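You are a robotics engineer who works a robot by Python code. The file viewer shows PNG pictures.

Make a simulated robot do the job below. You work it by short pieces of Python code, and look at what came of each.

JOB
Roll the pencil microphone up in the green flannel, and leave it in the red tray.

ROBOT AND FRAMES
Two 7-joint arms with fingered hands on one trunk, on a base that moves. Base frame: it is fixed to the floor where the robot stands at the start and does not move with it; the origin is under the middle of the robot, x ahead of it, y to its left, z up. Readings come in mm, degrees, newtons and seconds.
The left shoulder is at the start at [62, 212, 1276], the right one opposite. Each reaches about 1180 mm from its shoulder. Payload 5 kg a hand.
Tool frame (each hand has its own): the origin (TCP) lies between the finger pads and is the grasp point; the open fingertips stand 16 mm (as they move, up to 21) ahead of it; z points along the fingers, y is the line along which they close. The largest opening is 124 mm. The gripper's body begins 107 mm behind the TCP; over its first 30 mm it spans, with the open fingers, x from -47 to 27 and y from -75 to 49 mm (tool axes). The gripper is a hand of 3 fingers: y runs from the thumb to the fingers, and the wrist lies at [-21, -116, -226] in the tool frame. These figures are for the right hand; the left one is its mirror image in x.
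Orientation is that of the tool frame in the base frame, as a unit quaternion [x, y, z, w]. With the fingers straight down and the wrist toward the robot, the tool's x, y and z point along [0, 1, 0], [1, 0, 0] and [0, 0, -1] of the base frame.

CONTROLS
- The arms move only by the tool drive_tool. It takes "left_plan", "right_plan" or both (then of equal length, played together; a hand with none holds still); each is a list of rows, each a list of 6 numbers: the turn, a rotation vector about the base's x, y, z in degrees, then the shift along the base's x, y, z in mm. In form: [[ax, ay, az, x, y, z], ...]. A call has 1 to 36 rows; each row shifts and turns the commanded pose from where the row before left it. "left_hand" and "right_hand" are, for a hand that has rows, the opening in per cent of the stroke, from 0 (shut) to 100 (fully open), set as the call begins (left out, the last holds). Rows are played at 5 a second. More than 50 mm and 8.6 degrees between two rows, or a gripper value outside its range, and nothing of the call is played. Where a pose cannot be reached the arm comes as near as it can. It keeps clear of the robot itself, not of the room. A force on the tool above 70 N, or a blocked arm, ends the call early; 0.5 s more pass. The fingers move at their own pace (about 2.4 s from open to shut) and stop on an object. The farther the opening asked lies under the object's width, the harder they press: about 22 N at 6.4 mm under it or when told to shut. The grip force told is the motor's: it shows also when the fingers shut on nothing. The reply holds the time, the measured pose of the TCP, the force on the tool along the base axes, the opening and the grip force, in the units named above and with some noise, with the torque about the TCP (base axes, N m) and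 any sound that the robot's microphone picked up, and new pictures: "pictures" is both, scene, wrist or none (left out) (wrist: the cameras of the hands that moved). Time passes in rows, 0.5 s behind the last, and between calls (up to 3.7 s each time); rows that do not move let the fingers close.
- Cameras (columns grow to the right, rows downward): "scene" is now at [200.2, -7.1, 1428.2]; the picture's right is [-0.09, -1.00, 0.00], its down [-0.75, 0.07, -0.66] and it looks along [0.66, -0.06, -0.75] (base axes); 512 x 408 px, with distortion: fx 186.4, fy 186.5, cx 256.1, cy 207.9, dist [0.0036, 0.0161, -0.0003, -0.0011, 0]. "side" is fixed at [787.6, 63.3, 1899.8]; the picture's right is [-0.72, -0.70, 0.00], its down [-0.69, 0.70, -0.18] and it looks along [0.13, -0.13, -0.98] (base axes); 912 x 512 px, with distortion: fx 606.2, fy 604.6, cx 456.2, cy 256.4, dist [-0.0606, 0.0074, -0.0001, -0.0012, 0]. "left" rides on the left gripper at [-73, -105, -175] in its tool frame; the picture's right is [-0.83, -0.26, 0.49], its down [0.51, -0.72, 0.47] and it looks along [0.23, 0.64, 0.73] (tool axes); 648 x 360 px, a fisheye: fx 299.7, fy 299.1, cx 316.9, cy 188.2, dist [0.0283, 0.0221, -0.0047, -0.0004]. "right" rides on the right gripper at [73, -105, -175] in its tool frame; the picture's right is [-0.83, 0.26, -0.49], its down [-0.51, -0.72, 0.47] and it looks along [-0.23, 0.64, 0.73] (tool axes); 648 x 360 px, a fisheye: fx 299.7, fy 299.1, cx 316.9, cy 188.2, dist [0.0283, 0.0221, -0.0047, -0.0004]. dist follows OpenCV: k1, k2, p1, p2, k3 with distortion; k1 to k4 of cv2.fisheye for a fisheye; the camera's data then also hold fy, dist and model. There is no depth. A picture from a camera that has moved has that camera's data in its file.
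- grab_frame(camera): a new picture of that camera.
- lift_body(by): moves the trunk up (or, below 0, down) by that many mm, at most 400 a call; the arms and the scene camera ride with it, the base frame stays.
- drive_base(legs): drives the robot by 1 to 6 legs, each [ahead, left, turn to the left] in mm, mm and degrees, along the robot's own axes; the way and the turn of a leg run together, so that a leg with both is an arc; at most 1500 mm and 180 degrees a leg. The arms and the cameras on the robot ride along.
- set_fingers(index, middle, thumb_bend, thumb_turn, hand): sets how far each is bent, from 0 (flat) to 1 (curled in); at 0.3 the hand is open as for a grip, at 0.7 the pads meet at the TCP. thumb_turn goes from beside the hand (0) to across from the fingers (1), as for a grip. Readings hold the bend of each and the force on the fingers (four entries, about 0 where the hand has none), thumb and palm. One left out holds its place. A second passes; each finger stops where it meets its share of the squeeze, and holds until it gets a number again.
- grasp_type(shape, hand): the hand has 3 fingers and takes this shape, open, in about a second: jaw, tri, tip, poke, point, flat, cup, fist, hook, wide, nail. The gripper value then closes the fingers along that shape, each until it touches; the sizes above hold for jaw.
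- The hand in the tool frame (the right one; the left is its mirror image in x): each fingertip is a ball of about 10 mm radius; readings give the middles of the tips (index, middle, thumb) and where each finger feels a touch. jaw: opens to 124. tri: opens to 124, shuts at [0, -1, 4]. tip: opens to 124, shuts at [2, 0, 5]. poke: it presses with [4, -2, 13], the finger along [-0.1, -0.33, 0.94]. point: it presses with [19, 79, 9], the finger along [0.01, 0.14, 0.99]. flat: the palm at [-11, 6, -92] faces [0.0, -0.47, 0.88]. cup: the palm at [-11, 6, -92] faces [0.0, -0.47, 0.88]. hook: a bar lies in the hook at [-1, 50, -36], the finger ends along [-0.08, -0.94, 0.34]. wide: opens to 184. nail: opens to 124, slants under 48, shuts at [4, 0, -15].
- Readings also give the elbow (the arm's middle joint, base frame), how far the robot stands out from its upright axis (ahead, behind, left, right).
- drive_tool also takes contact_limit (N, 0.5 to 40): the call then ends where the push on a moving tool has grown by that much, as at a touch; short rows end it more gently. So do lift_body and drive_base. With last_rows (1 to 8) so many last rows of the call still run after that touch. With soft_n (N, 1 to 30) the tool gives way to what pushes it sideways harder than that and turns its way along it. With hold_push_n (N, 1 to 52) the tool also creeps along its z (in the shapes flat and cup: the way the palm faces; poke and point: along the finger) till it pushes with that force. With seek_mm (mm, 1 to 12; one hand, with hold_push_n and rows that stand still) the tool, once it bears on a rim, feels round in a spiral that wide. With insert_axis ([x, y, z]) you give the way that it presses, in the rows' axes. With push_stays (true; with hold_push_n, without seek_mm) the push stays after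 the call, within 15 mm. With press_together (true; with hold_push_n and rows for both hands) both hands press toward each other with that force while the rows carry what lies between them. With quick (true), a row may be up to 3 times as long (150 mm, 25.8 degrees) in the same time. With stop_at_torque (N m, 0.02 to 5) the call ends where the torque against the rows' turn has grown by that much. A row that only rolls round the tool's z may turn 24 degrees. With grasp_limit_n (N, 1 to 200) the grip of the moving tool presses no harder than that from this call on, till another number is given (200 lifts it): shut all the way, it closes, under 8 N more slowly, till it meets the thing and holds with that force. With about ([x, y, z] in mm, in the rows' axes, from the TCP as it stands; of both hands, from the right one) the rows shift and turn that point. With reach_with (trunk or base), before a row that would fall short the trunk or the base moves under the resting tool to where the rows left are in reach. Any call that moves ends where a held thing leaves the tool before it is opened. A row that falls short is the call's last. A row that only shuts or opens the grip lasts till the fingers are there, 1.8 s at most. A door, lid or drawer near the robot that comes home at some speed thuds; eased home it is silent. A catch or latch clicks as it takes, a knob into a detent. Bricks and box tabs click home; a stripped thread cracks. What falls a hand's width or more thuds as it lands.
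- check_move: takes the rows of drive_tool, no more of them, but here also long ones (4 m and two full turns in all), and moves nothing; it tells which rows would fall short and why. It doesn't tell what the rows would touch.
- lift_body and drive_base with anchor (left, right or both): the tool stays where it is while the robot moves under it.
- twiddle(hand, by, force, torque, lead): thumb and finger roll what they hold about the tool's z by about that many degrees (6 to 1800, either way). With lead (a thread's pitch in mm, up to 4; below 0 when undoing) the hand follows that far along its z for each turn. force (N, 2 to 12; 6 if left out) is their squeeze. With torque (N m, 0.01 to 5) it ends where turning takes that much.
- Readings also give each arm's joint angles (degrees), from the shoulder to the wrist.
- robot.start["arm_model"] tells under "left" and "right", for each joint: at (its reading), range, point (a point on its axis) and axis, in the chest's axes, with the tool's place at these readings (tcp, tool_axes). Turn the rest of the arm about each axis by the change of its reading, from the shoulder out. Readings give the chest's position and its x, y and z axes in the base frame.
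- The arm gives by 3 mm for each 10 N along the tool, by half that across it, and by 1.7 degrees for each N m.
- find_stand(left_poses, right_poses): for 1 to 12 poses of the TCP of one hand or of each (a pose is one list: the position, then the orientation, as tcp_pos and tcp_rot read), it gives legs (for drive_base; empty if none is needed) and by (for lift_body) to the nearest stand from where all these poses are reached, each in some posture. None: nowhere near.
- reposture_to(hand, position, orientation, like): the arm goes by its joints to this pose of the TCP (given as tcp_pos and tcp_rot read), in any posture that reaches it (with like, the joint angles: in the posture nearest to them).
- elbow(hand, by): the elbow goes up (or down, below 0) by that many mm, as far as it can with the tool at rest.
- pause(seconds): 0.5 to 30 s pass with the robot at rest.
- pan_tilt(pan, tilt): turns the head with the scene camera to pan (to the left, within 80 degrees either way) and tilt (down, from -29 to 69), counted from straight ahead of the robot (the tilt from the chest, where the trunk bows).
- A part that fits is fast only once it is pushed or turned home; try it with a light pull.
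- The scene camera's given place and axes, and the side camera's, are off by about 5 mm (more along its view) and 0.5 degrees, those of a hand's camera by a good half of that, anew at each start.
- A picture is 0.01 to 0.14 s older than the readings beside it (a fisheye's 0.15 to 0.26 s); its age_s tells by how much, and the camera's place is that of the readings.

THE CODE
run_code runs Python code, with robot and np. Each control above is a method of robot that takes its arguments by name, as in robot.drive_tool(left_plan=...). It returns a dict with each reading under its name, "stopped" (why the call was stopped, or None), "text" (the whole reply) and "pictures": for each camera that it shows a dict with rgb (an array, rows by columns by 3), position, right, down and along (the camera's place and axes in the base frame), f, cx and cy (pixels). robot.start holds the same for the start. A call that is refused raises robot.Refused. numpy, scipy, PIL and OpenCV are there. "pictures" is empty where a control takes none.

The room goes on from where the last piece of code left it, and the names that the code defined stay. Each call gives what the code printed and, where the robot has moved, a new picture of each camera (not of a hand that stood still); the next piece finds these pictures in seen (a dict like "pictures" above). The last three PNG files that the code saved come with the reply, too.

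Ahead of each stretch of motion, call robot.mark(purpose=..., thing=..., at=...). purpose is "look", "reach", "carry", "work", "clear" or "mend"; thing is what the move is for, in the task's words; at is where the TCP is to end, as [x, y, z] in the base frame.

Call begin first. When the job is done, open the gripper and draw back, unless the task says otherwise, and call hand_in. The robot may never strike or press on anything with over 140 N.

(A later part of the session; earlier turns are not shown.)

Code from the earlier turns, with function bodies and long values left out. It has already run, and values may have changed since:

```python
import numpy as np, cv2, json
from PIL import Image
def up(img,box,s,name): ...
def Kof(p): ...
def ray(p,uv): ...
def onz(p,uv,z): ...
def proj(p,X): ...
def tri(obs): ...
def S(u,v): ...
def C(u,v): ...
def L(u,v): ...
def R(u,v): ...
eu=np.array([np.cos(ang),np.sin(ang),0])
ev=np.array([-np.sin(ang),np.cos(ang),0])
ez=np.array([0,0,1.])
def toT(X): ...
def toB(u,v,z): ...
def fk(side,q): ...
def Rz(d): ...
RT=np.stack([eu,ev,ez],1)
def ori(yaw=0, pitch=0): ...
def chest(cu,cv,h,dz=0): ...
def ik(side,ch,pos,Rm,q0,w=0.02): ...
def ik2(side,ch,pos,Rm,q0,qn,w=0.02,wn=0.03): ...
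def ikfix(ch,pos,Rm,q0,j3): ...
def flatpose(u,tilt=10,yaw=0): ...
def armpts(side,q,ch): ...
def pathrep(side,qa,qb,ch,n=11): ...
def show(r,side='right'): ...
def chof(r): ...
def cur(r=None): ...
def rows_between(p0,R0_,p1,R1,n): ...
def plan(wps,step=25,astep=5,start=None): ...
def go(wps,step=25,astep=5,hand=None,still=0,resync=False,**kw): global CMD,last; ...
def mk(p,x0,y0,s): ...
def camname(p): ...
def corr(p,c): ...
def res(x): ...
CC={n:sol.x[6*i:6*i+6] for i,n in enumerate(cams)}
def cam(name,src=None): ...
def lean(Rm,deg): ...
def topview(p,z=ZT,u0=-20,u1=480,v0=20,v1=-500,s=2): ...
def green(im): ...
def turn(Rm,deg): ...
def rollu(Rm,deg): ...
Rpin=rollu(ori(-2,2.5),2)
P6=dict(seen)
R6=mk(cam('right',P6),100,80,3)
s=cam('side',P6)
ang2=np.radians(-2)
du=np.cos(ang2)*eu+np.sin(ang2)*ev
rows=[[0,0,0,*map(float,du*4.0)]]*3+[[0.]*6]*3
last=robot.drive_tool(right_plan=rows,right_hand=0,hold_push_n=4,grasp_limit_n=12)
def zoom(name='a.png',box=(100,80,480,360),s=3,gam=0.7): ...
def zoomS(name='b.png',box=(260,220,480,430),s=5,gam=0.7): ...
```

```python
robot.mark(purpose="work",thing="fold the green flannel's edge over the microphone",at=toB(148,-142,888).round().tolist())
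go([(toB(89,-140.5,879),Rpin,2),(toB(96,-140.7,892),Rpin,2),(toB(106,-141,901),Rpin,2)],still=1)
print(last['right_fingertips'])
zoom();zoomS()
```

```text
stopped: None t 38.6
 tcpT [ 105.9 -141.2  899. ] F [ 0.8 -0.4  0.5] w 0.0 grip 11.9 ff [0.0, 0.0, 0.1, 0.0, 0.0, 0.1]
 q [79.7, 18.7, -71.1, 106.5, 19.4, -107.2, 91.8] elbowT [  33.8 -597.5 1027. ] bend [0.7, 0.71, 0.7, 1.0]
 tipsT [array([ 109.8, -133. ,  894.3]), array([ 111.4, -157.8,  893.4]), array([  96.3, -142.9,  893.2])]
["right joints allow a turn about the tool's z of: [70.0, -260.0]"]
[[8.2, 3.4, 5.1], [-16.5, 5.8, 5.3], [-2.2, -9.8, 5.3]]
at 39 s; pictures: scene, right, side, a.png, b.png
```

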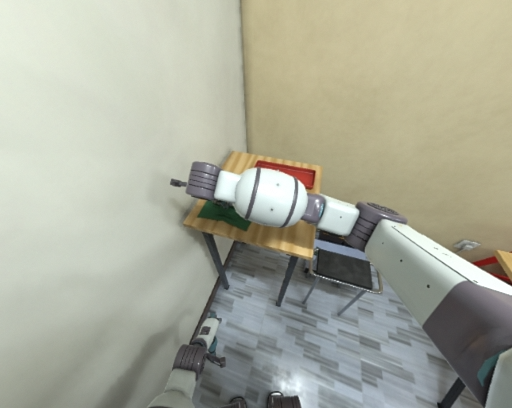

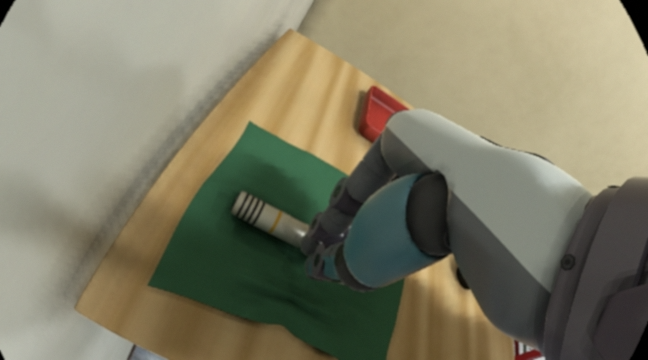

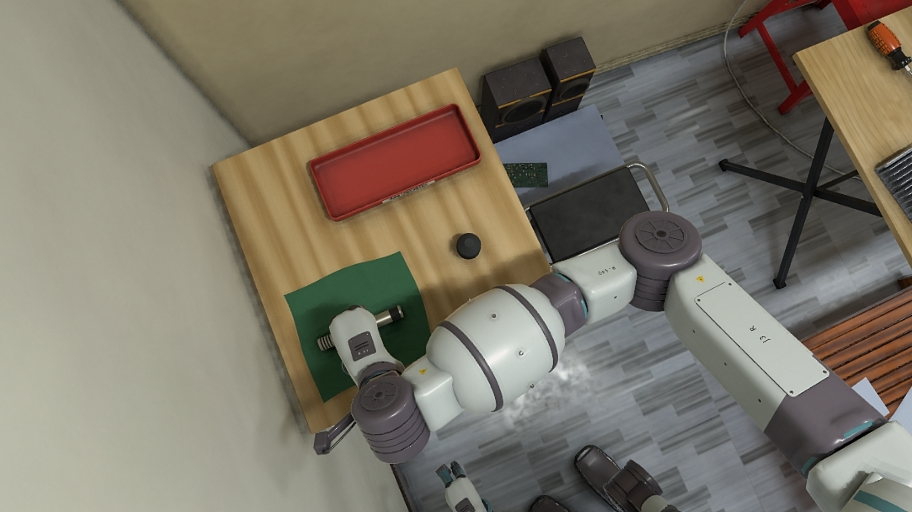

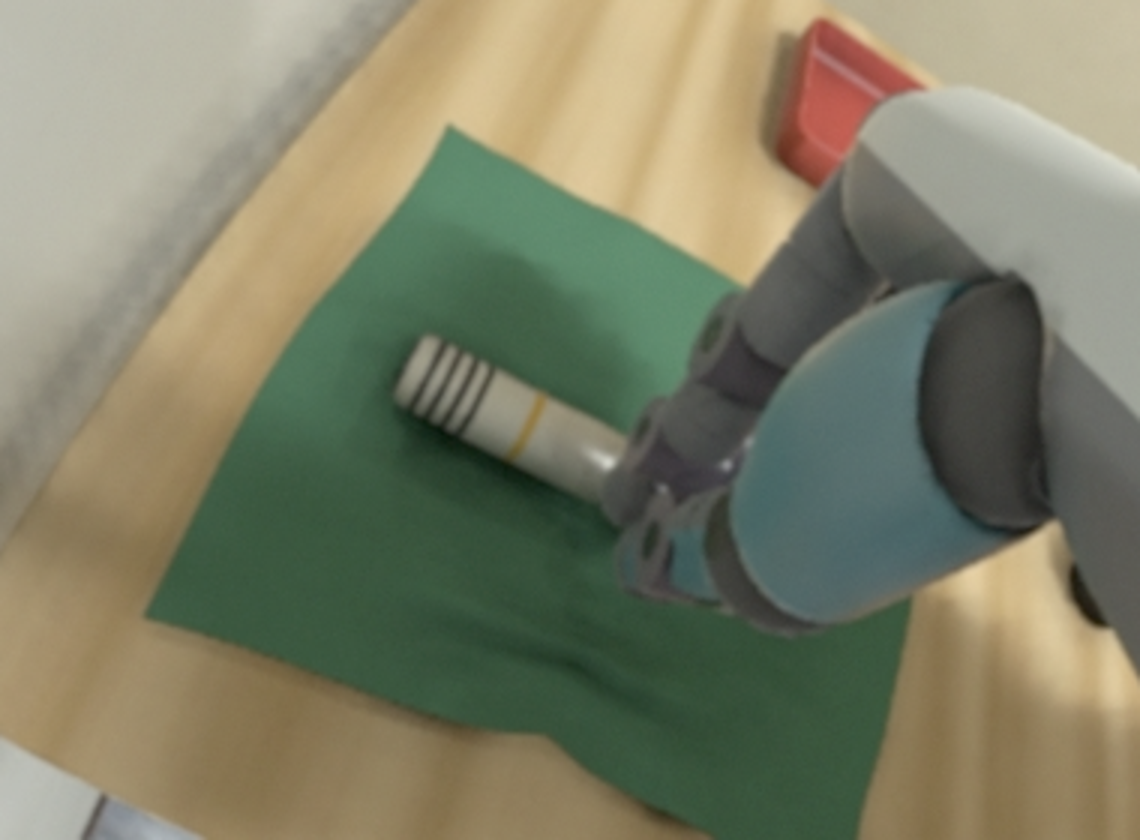

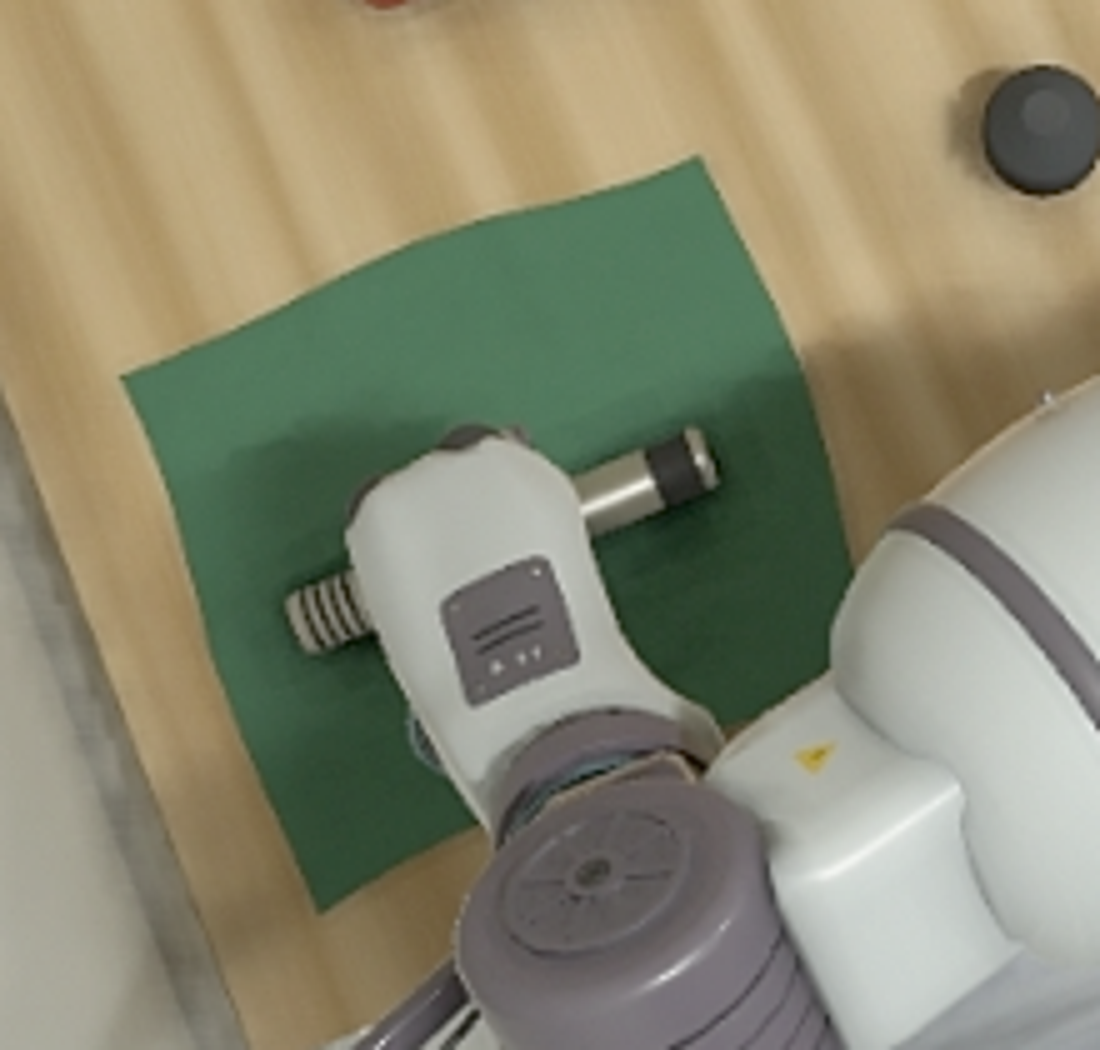

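```python
Z=mk(RC,100,80,3)
print('edge',[toT(onz(*Z(*uv),853))[:2] for uv in[(147,614),(300,668),(450,722),(540,733),(600,775),(660,805)]])
print('ridge',[toT(onz(*Z(*uv),857))[:2] for uv in[(480,640),(560,650),(620,690)]])
print('mic head',toT(onz(*Z(412,372),863)),'ring',toT(onz(*Z(528,427),863)), 'far corner',toT(onz(*Z(448,124),853)))
print(last['right_moment'])
im,us,vs=topview(RC,853,0,280,0,-290,4); Image.fromarray((255*(im/255.)**0.6).astype(np.uint8)).save('a.png')
```

```text
edge [array([ 42.2, -41.3]), array([ 46.9, -78.8]), array([  49.5, -117. ]), array([  55.4, -139.7]), array([  50.5, -158.3]), array([  48. , -176.8])]
ridge [array([  71.1, -116.5]), array([  77.1, -137.3]), array([  73.1, -156.2])]
mic head [129.9 -72.7 863. ] ring [ 131.2 -108.1  863. ] far corner [235.6 -43.3 853. ]
[0.02, -0.01, 0.01]
at 39 s; pictures: a.png
```

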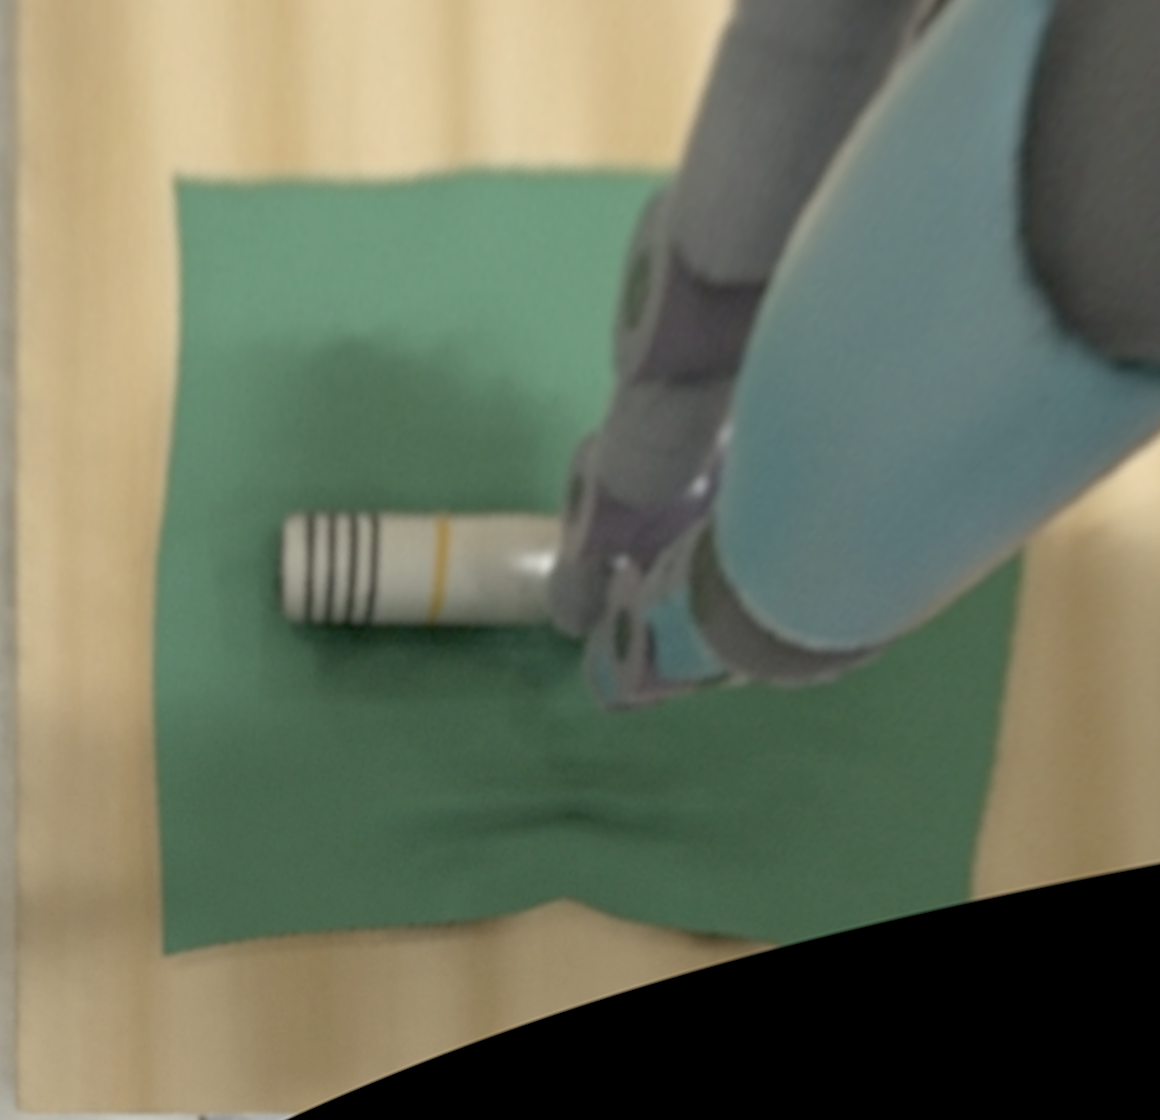

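```python
Rpin=rollu(ori(-2,0.3),2)
robot.mark(purpose="mend",thing="green flannel, near edge: pinch it again",at=toB(82,-139,866).round().tolist())
go([(toB(86,-139,890),Rpin,2),(toB(82.5,-138.5,878),Rpin,2),(toB(82.5,-138.5,870),Rpin,1)],hand=20)
go([(toB(82.5,-138.5,867),Rpin,1)],still=5,hold_push_n=8)
CMD=[cur()[0],Rpin]
print(np.array(last['right_moment'])@RT*1000,last['right_fingertips'],[l for l in last['text'].split('\n') if 'touch' in l])
zoom(box=(200,150,420,340),s=5)
```

```text
stopped: None t 40.8
 tcpT [  83.  -139.5  867.1] F [-0.8  0.1  1.4] w 22.6 grip 0.0 ff [0.0, 0.3, 0.1, 0.0, 0.1, 0.1]
 q [77.4, 18.2, -72.4, 106.4, 18.9, -106.5, 93.7] elbowT [  22.4 -596.4 1008.1] bend [0.62, 0.62, 0.63, 1.0]
 tipsT [array([ 105.7, -132. ,  862.8]), array([ 104.7, -155.8,  862.7]), array([  60. , -138.5,  862.8])]
["right joints allow a turn about the tool's z of: [70.0, -260.0]"]
stopped: None t 42.6
 tcpT [  82.4 -138.1  865.8] F [ 0.2 -0.1  6.6] w 26.3 grip 7.1 ff [0.0, 0.0, 0.0, 0.1, 0.0, 0.0]
 q [77.1, 18.1, -72.3, 106.4, 18.8, -106.3, 93.6] elbowT [  15.3 -595.4 1007.4] bend [0.62, 0.62, 0.61, 1.0]
 tipsT [array([ 104.9, -129.9,  861.7]), array([ 103.4, -154.8,  860.2]), array([  59.4, -137.5,  862. ])]
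["right joints allow a turn about the tool's z of: [70.0, -260.0]"]
[-9.6 50.1 30. ] [[8.8, 22.2, 4.6], [-16.2, 21.5, 5.2], [-0.3, -23.0, 3.6]] []
at 43 s; pictures: scene, right, side, a.png
```

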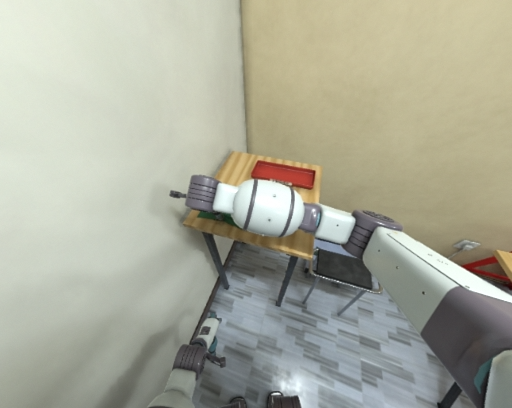

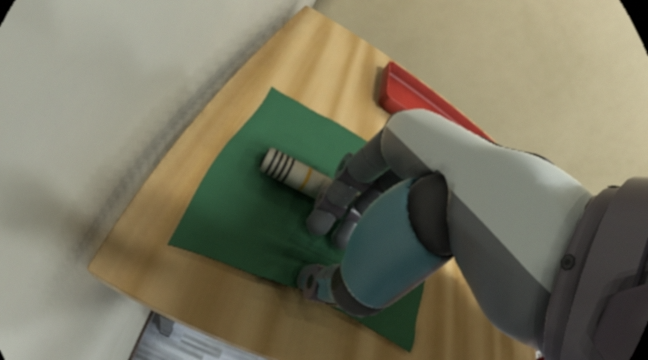

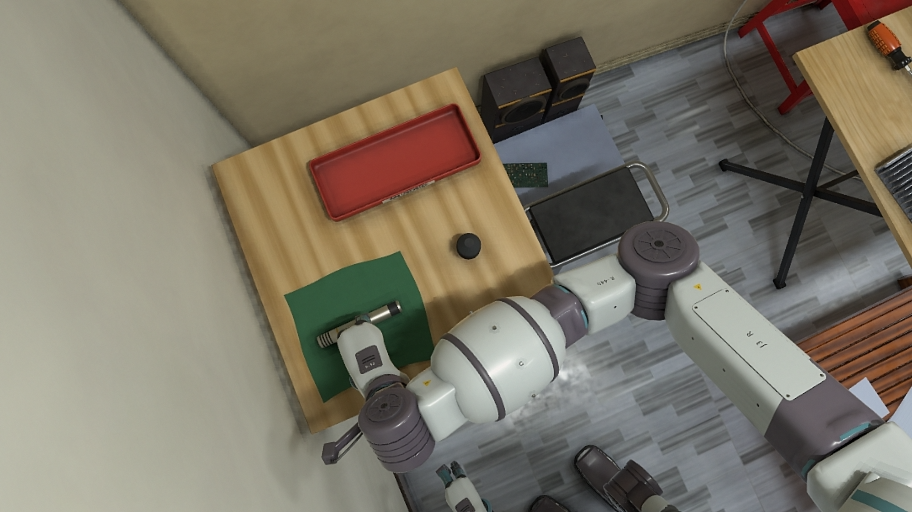

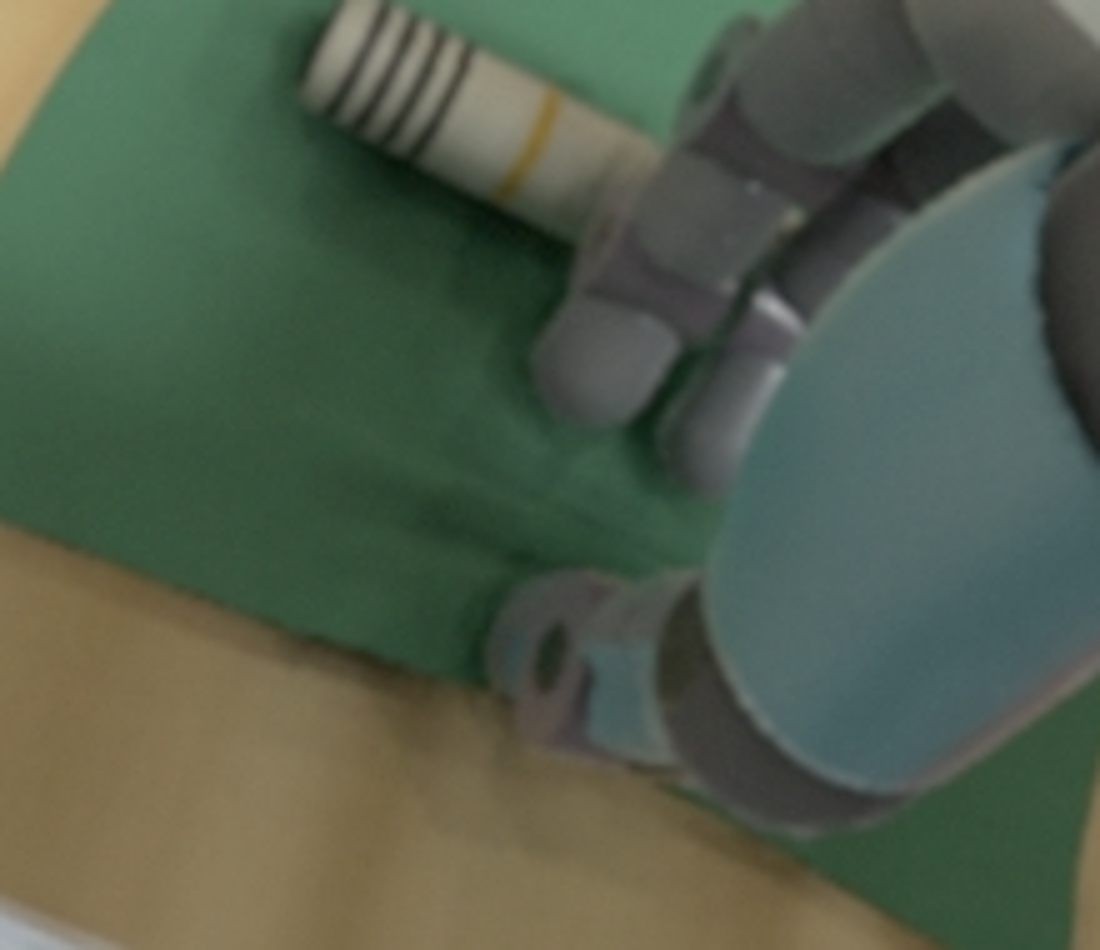

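```python
robot.mark(purpose="work",thing="pinch up the green flannel's near edge",at=toB(86,-139,866).round().tolist())
dv=np.cross(ez,du)
rows=[[*map(float,dv*1.2),*map(float,du*1.5)]]*3+[[0.]*6]*5
last=robot.drive_tool(right_plan=rows,right_hand=0,hold_push_n=8,grasp_limit_n=20); show(last); CMD=list(cur())
print(np.array(last['right_moment'])@RT*1000,last['right_fingertips'],[l for l in last['text'].split('\n') if 'touch' in l])
zoom(box=(200,150,420,340),s=5,gam=0.55)
```

```text
stopped: None t 44.8
 tcpT [  87.2 -138.1  864.6] F [ 0.2 -1.3  9.4] w 4.0 grip 20.4 ff [0.0, 0.1, 0.0, 0.0, 0.1, 0.0]
 q [76.7, 18.3, -70.0, 104.9, 22.1, -105.3, 92.1] elbowT [  17.5 -601.1 1008.3] bend [0.71, 0.72, 0.72, 1.0]
 tipsT [array([  95.3, -130.2,  861.3]), array([  91.2, -153.1,  862.3]), array([  83.5, -137.1,  864. ])]
[  41.6 -101.8   10. ] [[8.0, 8.0, 3.2], [-15.0, 4.5, 1.4], [0.8, -3.7, 0.8]] []
at 45 s; pictures: scene, right, side, a.png
```

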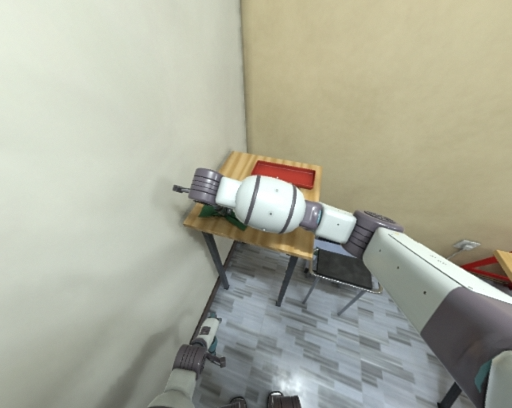

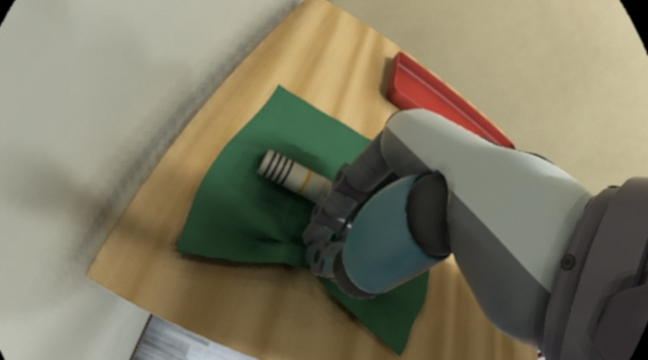

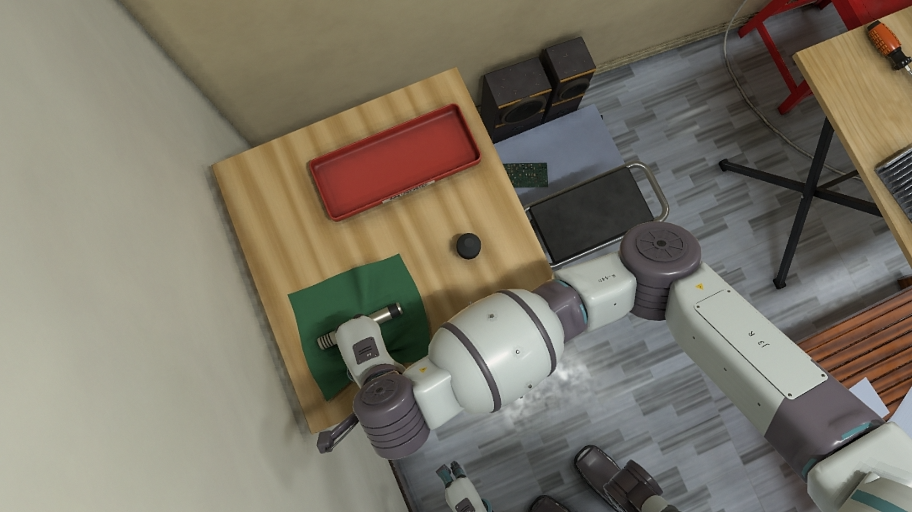

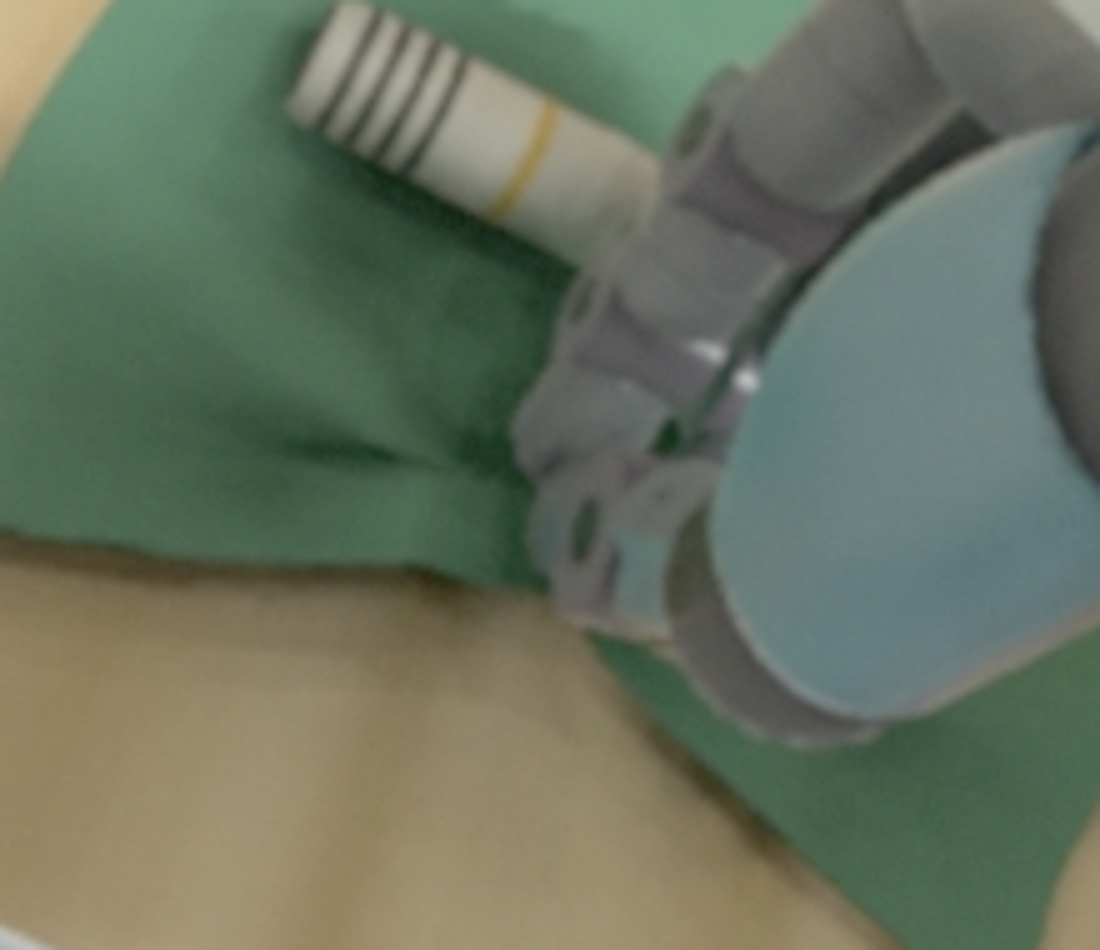

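```python
robot.mark(purpose="work",thing="fold the green flannel's edge over the microphone",at=toB(148,-140,888).round().tolist())
Rf=CMD[1]
go([(toB(88,-138.5,875),Rf,2),(toB(93,-138.5,888),Rf,2),(toB(102,-139,897),Rf,2)],still=1)
print(last['right_fingertips'])
zoom();zoomS()
```

```text
stopped: stopped in row 4 (right hand): the held thing left the tool; the commanded pose is now the measured one t 46.0
 tcpT [  89.1 -139.5  874.4] F [ 0.  -0.1 -0.4] w 1.6 grip 20.0 ff [0.0, 0.0, 0.1, 0.1, 0.0, 0.0]
 q [76.9, 18.2, -69.3, 105.4, 22.3, -106.1, 91.6] elbowT [  22.9 -600.2 1011.9] bend [0.7, 0.72, 0.72, 1.0]
 tipsT [array([  97.5, -131. ,  870.6]), array([  92.4, -154.6,  871.6]), array([  85.4, -138.5,  873.8])]
["right joints allow a turn about the tool's z of: [70.0, -260.0]", 'stopped in row 4 (right hand): the held thing left the tool; the commanded pose is now the measured one']
[[8.6, 8.3, 3.7], [-15.1, 3.9, 2.0], [0.8, -3.7, 0.8]]
at 46 s; pictures: scene, right, side, a.png, b.png
```

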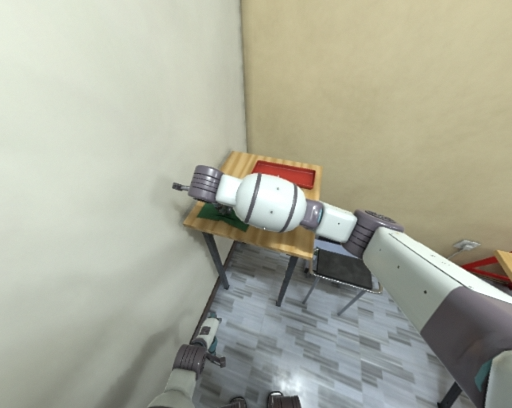

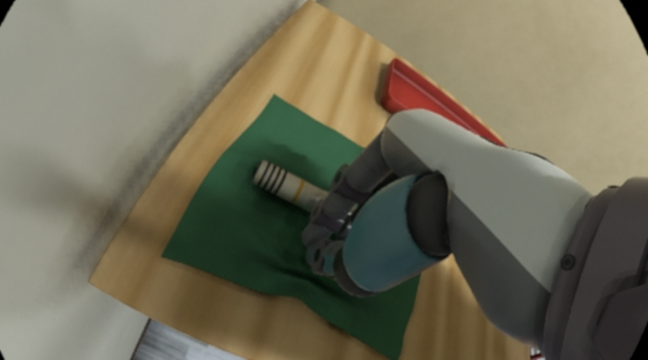

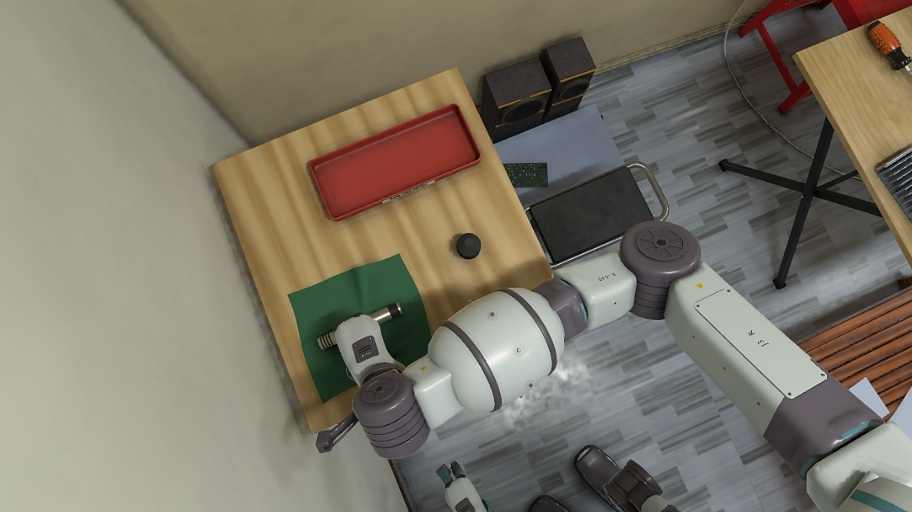

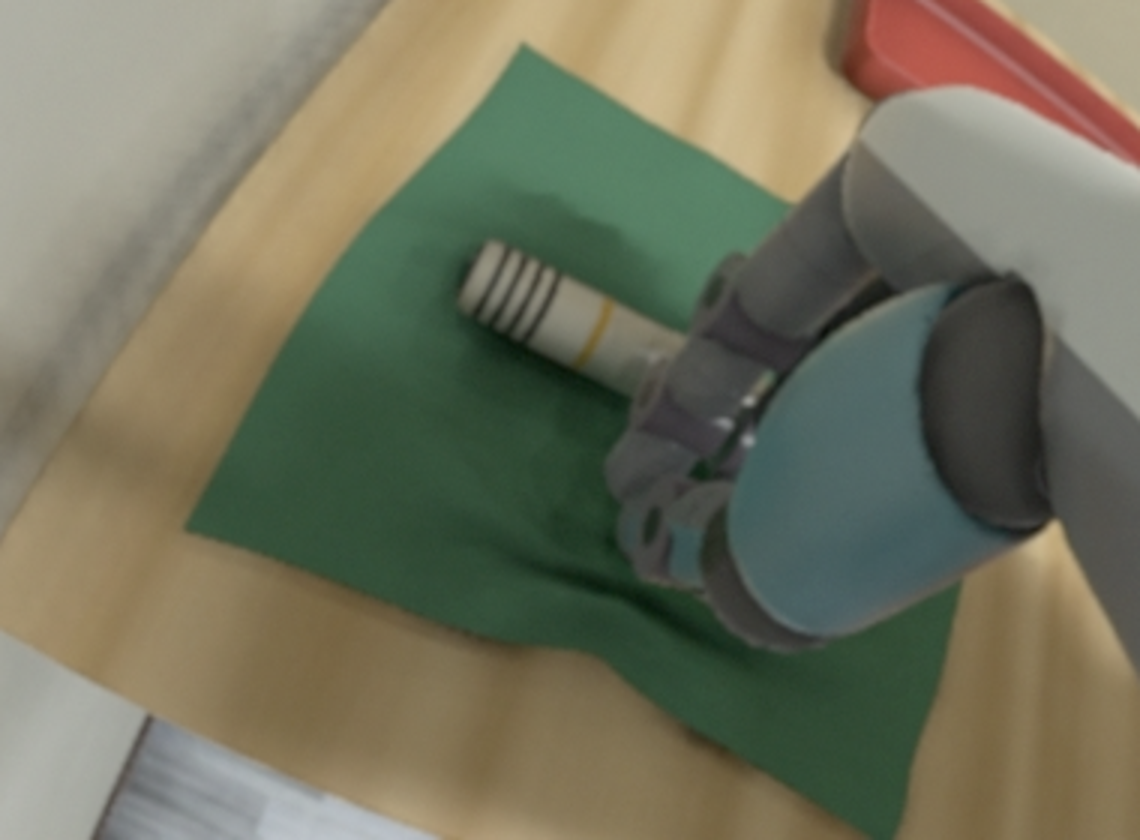

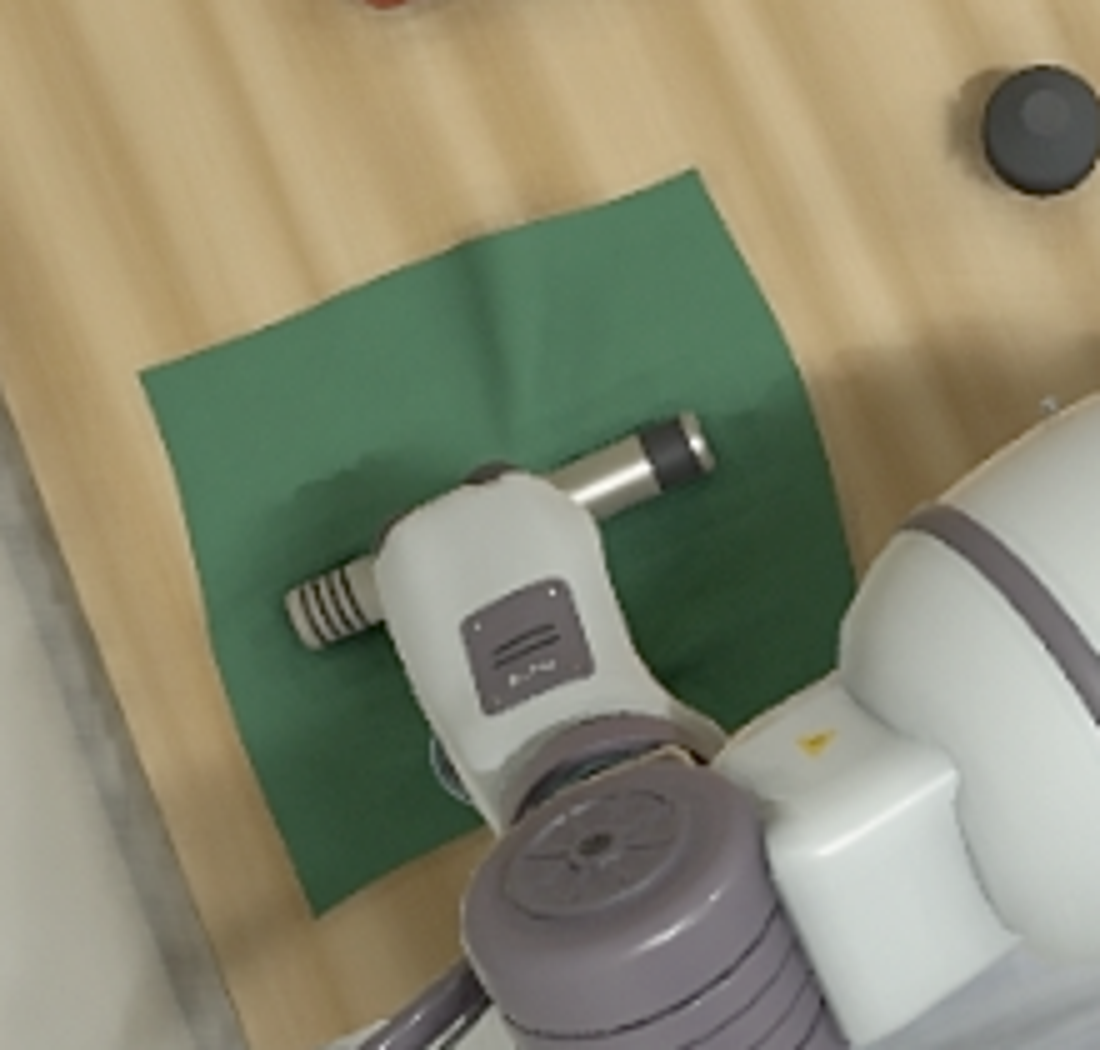

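```python
im,us,vs=topview(SC,853,0,280,0,-290,4); Image.fromarray((255*np.clip(im/255.*1.5,0,1)**0.8).astype(np.uint8)).save('a.png')
Z=mk(SC,260,220,5)
for n,uv in dict(fl=(140,372),fr=(697,168),ridgeL=(440,250),ridgeT=(485,234),ridgeR=(560,212),apex=(512,430),mh=(300,625),mt=(708,440)).items(): print(n,toT(onz(*Z(*uv),863 if n[0]=='m' else 853)))
```

```text
fl [242.2 -47.8 853. ]
fr [ 231.1 -253.8  853. ]
ridgeL [ 240.2 -160.1  853. ]
ridgeT [ 239.2 -176.6  853. ]
ridgeR [ 235.9 -203.7  853. ]
apex [ 171.4 -159.4  853. ]
mh [136.9 -69.2 863. ]
mt [ 139.7 -220.8  863. ]
at 46 s; pictures: a.png
```

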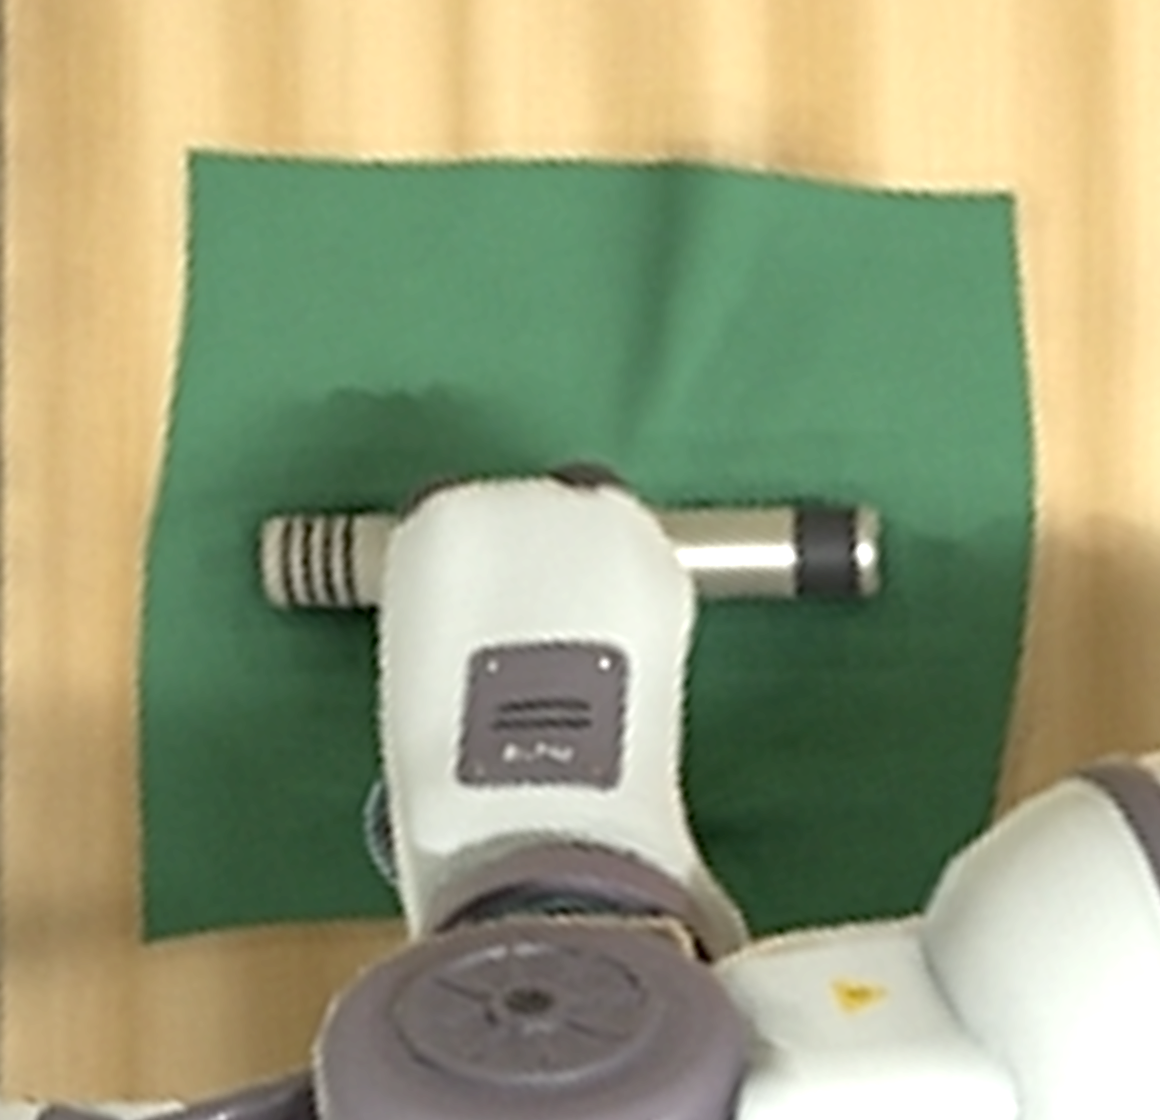

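```python
Rq=ori(85,1.0)
robot.mark(purpose="mend",thing="green flannel, ridge at the far edge",at=toB(221,-168,866).round().tolist())
wps=[(toB(94,-141,898),ori(2,-2),2),(toB(160,-155,908),ori(45,0),7),(toB(216,-167,898),Rq,7),(toB(220,-168,882),Rq,2)]
rows,_=plan(wps); c=robot.check_move(right_plan=rows)['text']; print(c)
if c.startswith('every'):
    go(wps,hand=39,still=1)
    zoom(box=(150,100,450,360),s=4,gam=0.7); zoomS()
    im,us,vs=topview(RC,853,0,300,0,-290,4); Image.fromarray((255*np.clip(im/255.*1.3,0,1)**0.8).astype(np.uint8)).save('c.png')
```

```text
every row is in reach
right fingertips at the last pose, as now bent (base frame): [[1022.0, 85.0, 877.0], [1041.0, 69.0, 879.0], [1023.0, 70.0, 880.0]]
stopped: None t 50.1
 tcpT [ 219.3 -166.7  881.6] F [-0.3  1.2 -0.3] w 46.1 grip 0.1 ff [0.0, 0.1, 0.0, 0.1, 0.1, 0.0]
 q [86.7, 32.1, -70.0, 86.3, 76.8, -56.3, -15.8] elbowT [  61.2 -694.4 1094.9] bend [0.54, 0.55, 0.55, 1.0]
 tipsT [array([ 213.9, -133.2,  877.4]), array([ 236.8, -134.6,  878.4]), array([ 216.3, -201.3,  877.4])]
["right joints allow a turn about the tool's z of: [180.0, -150.0]"]
at 50 s; pictures: scene, right, side, a.png, b.png, c.png
```

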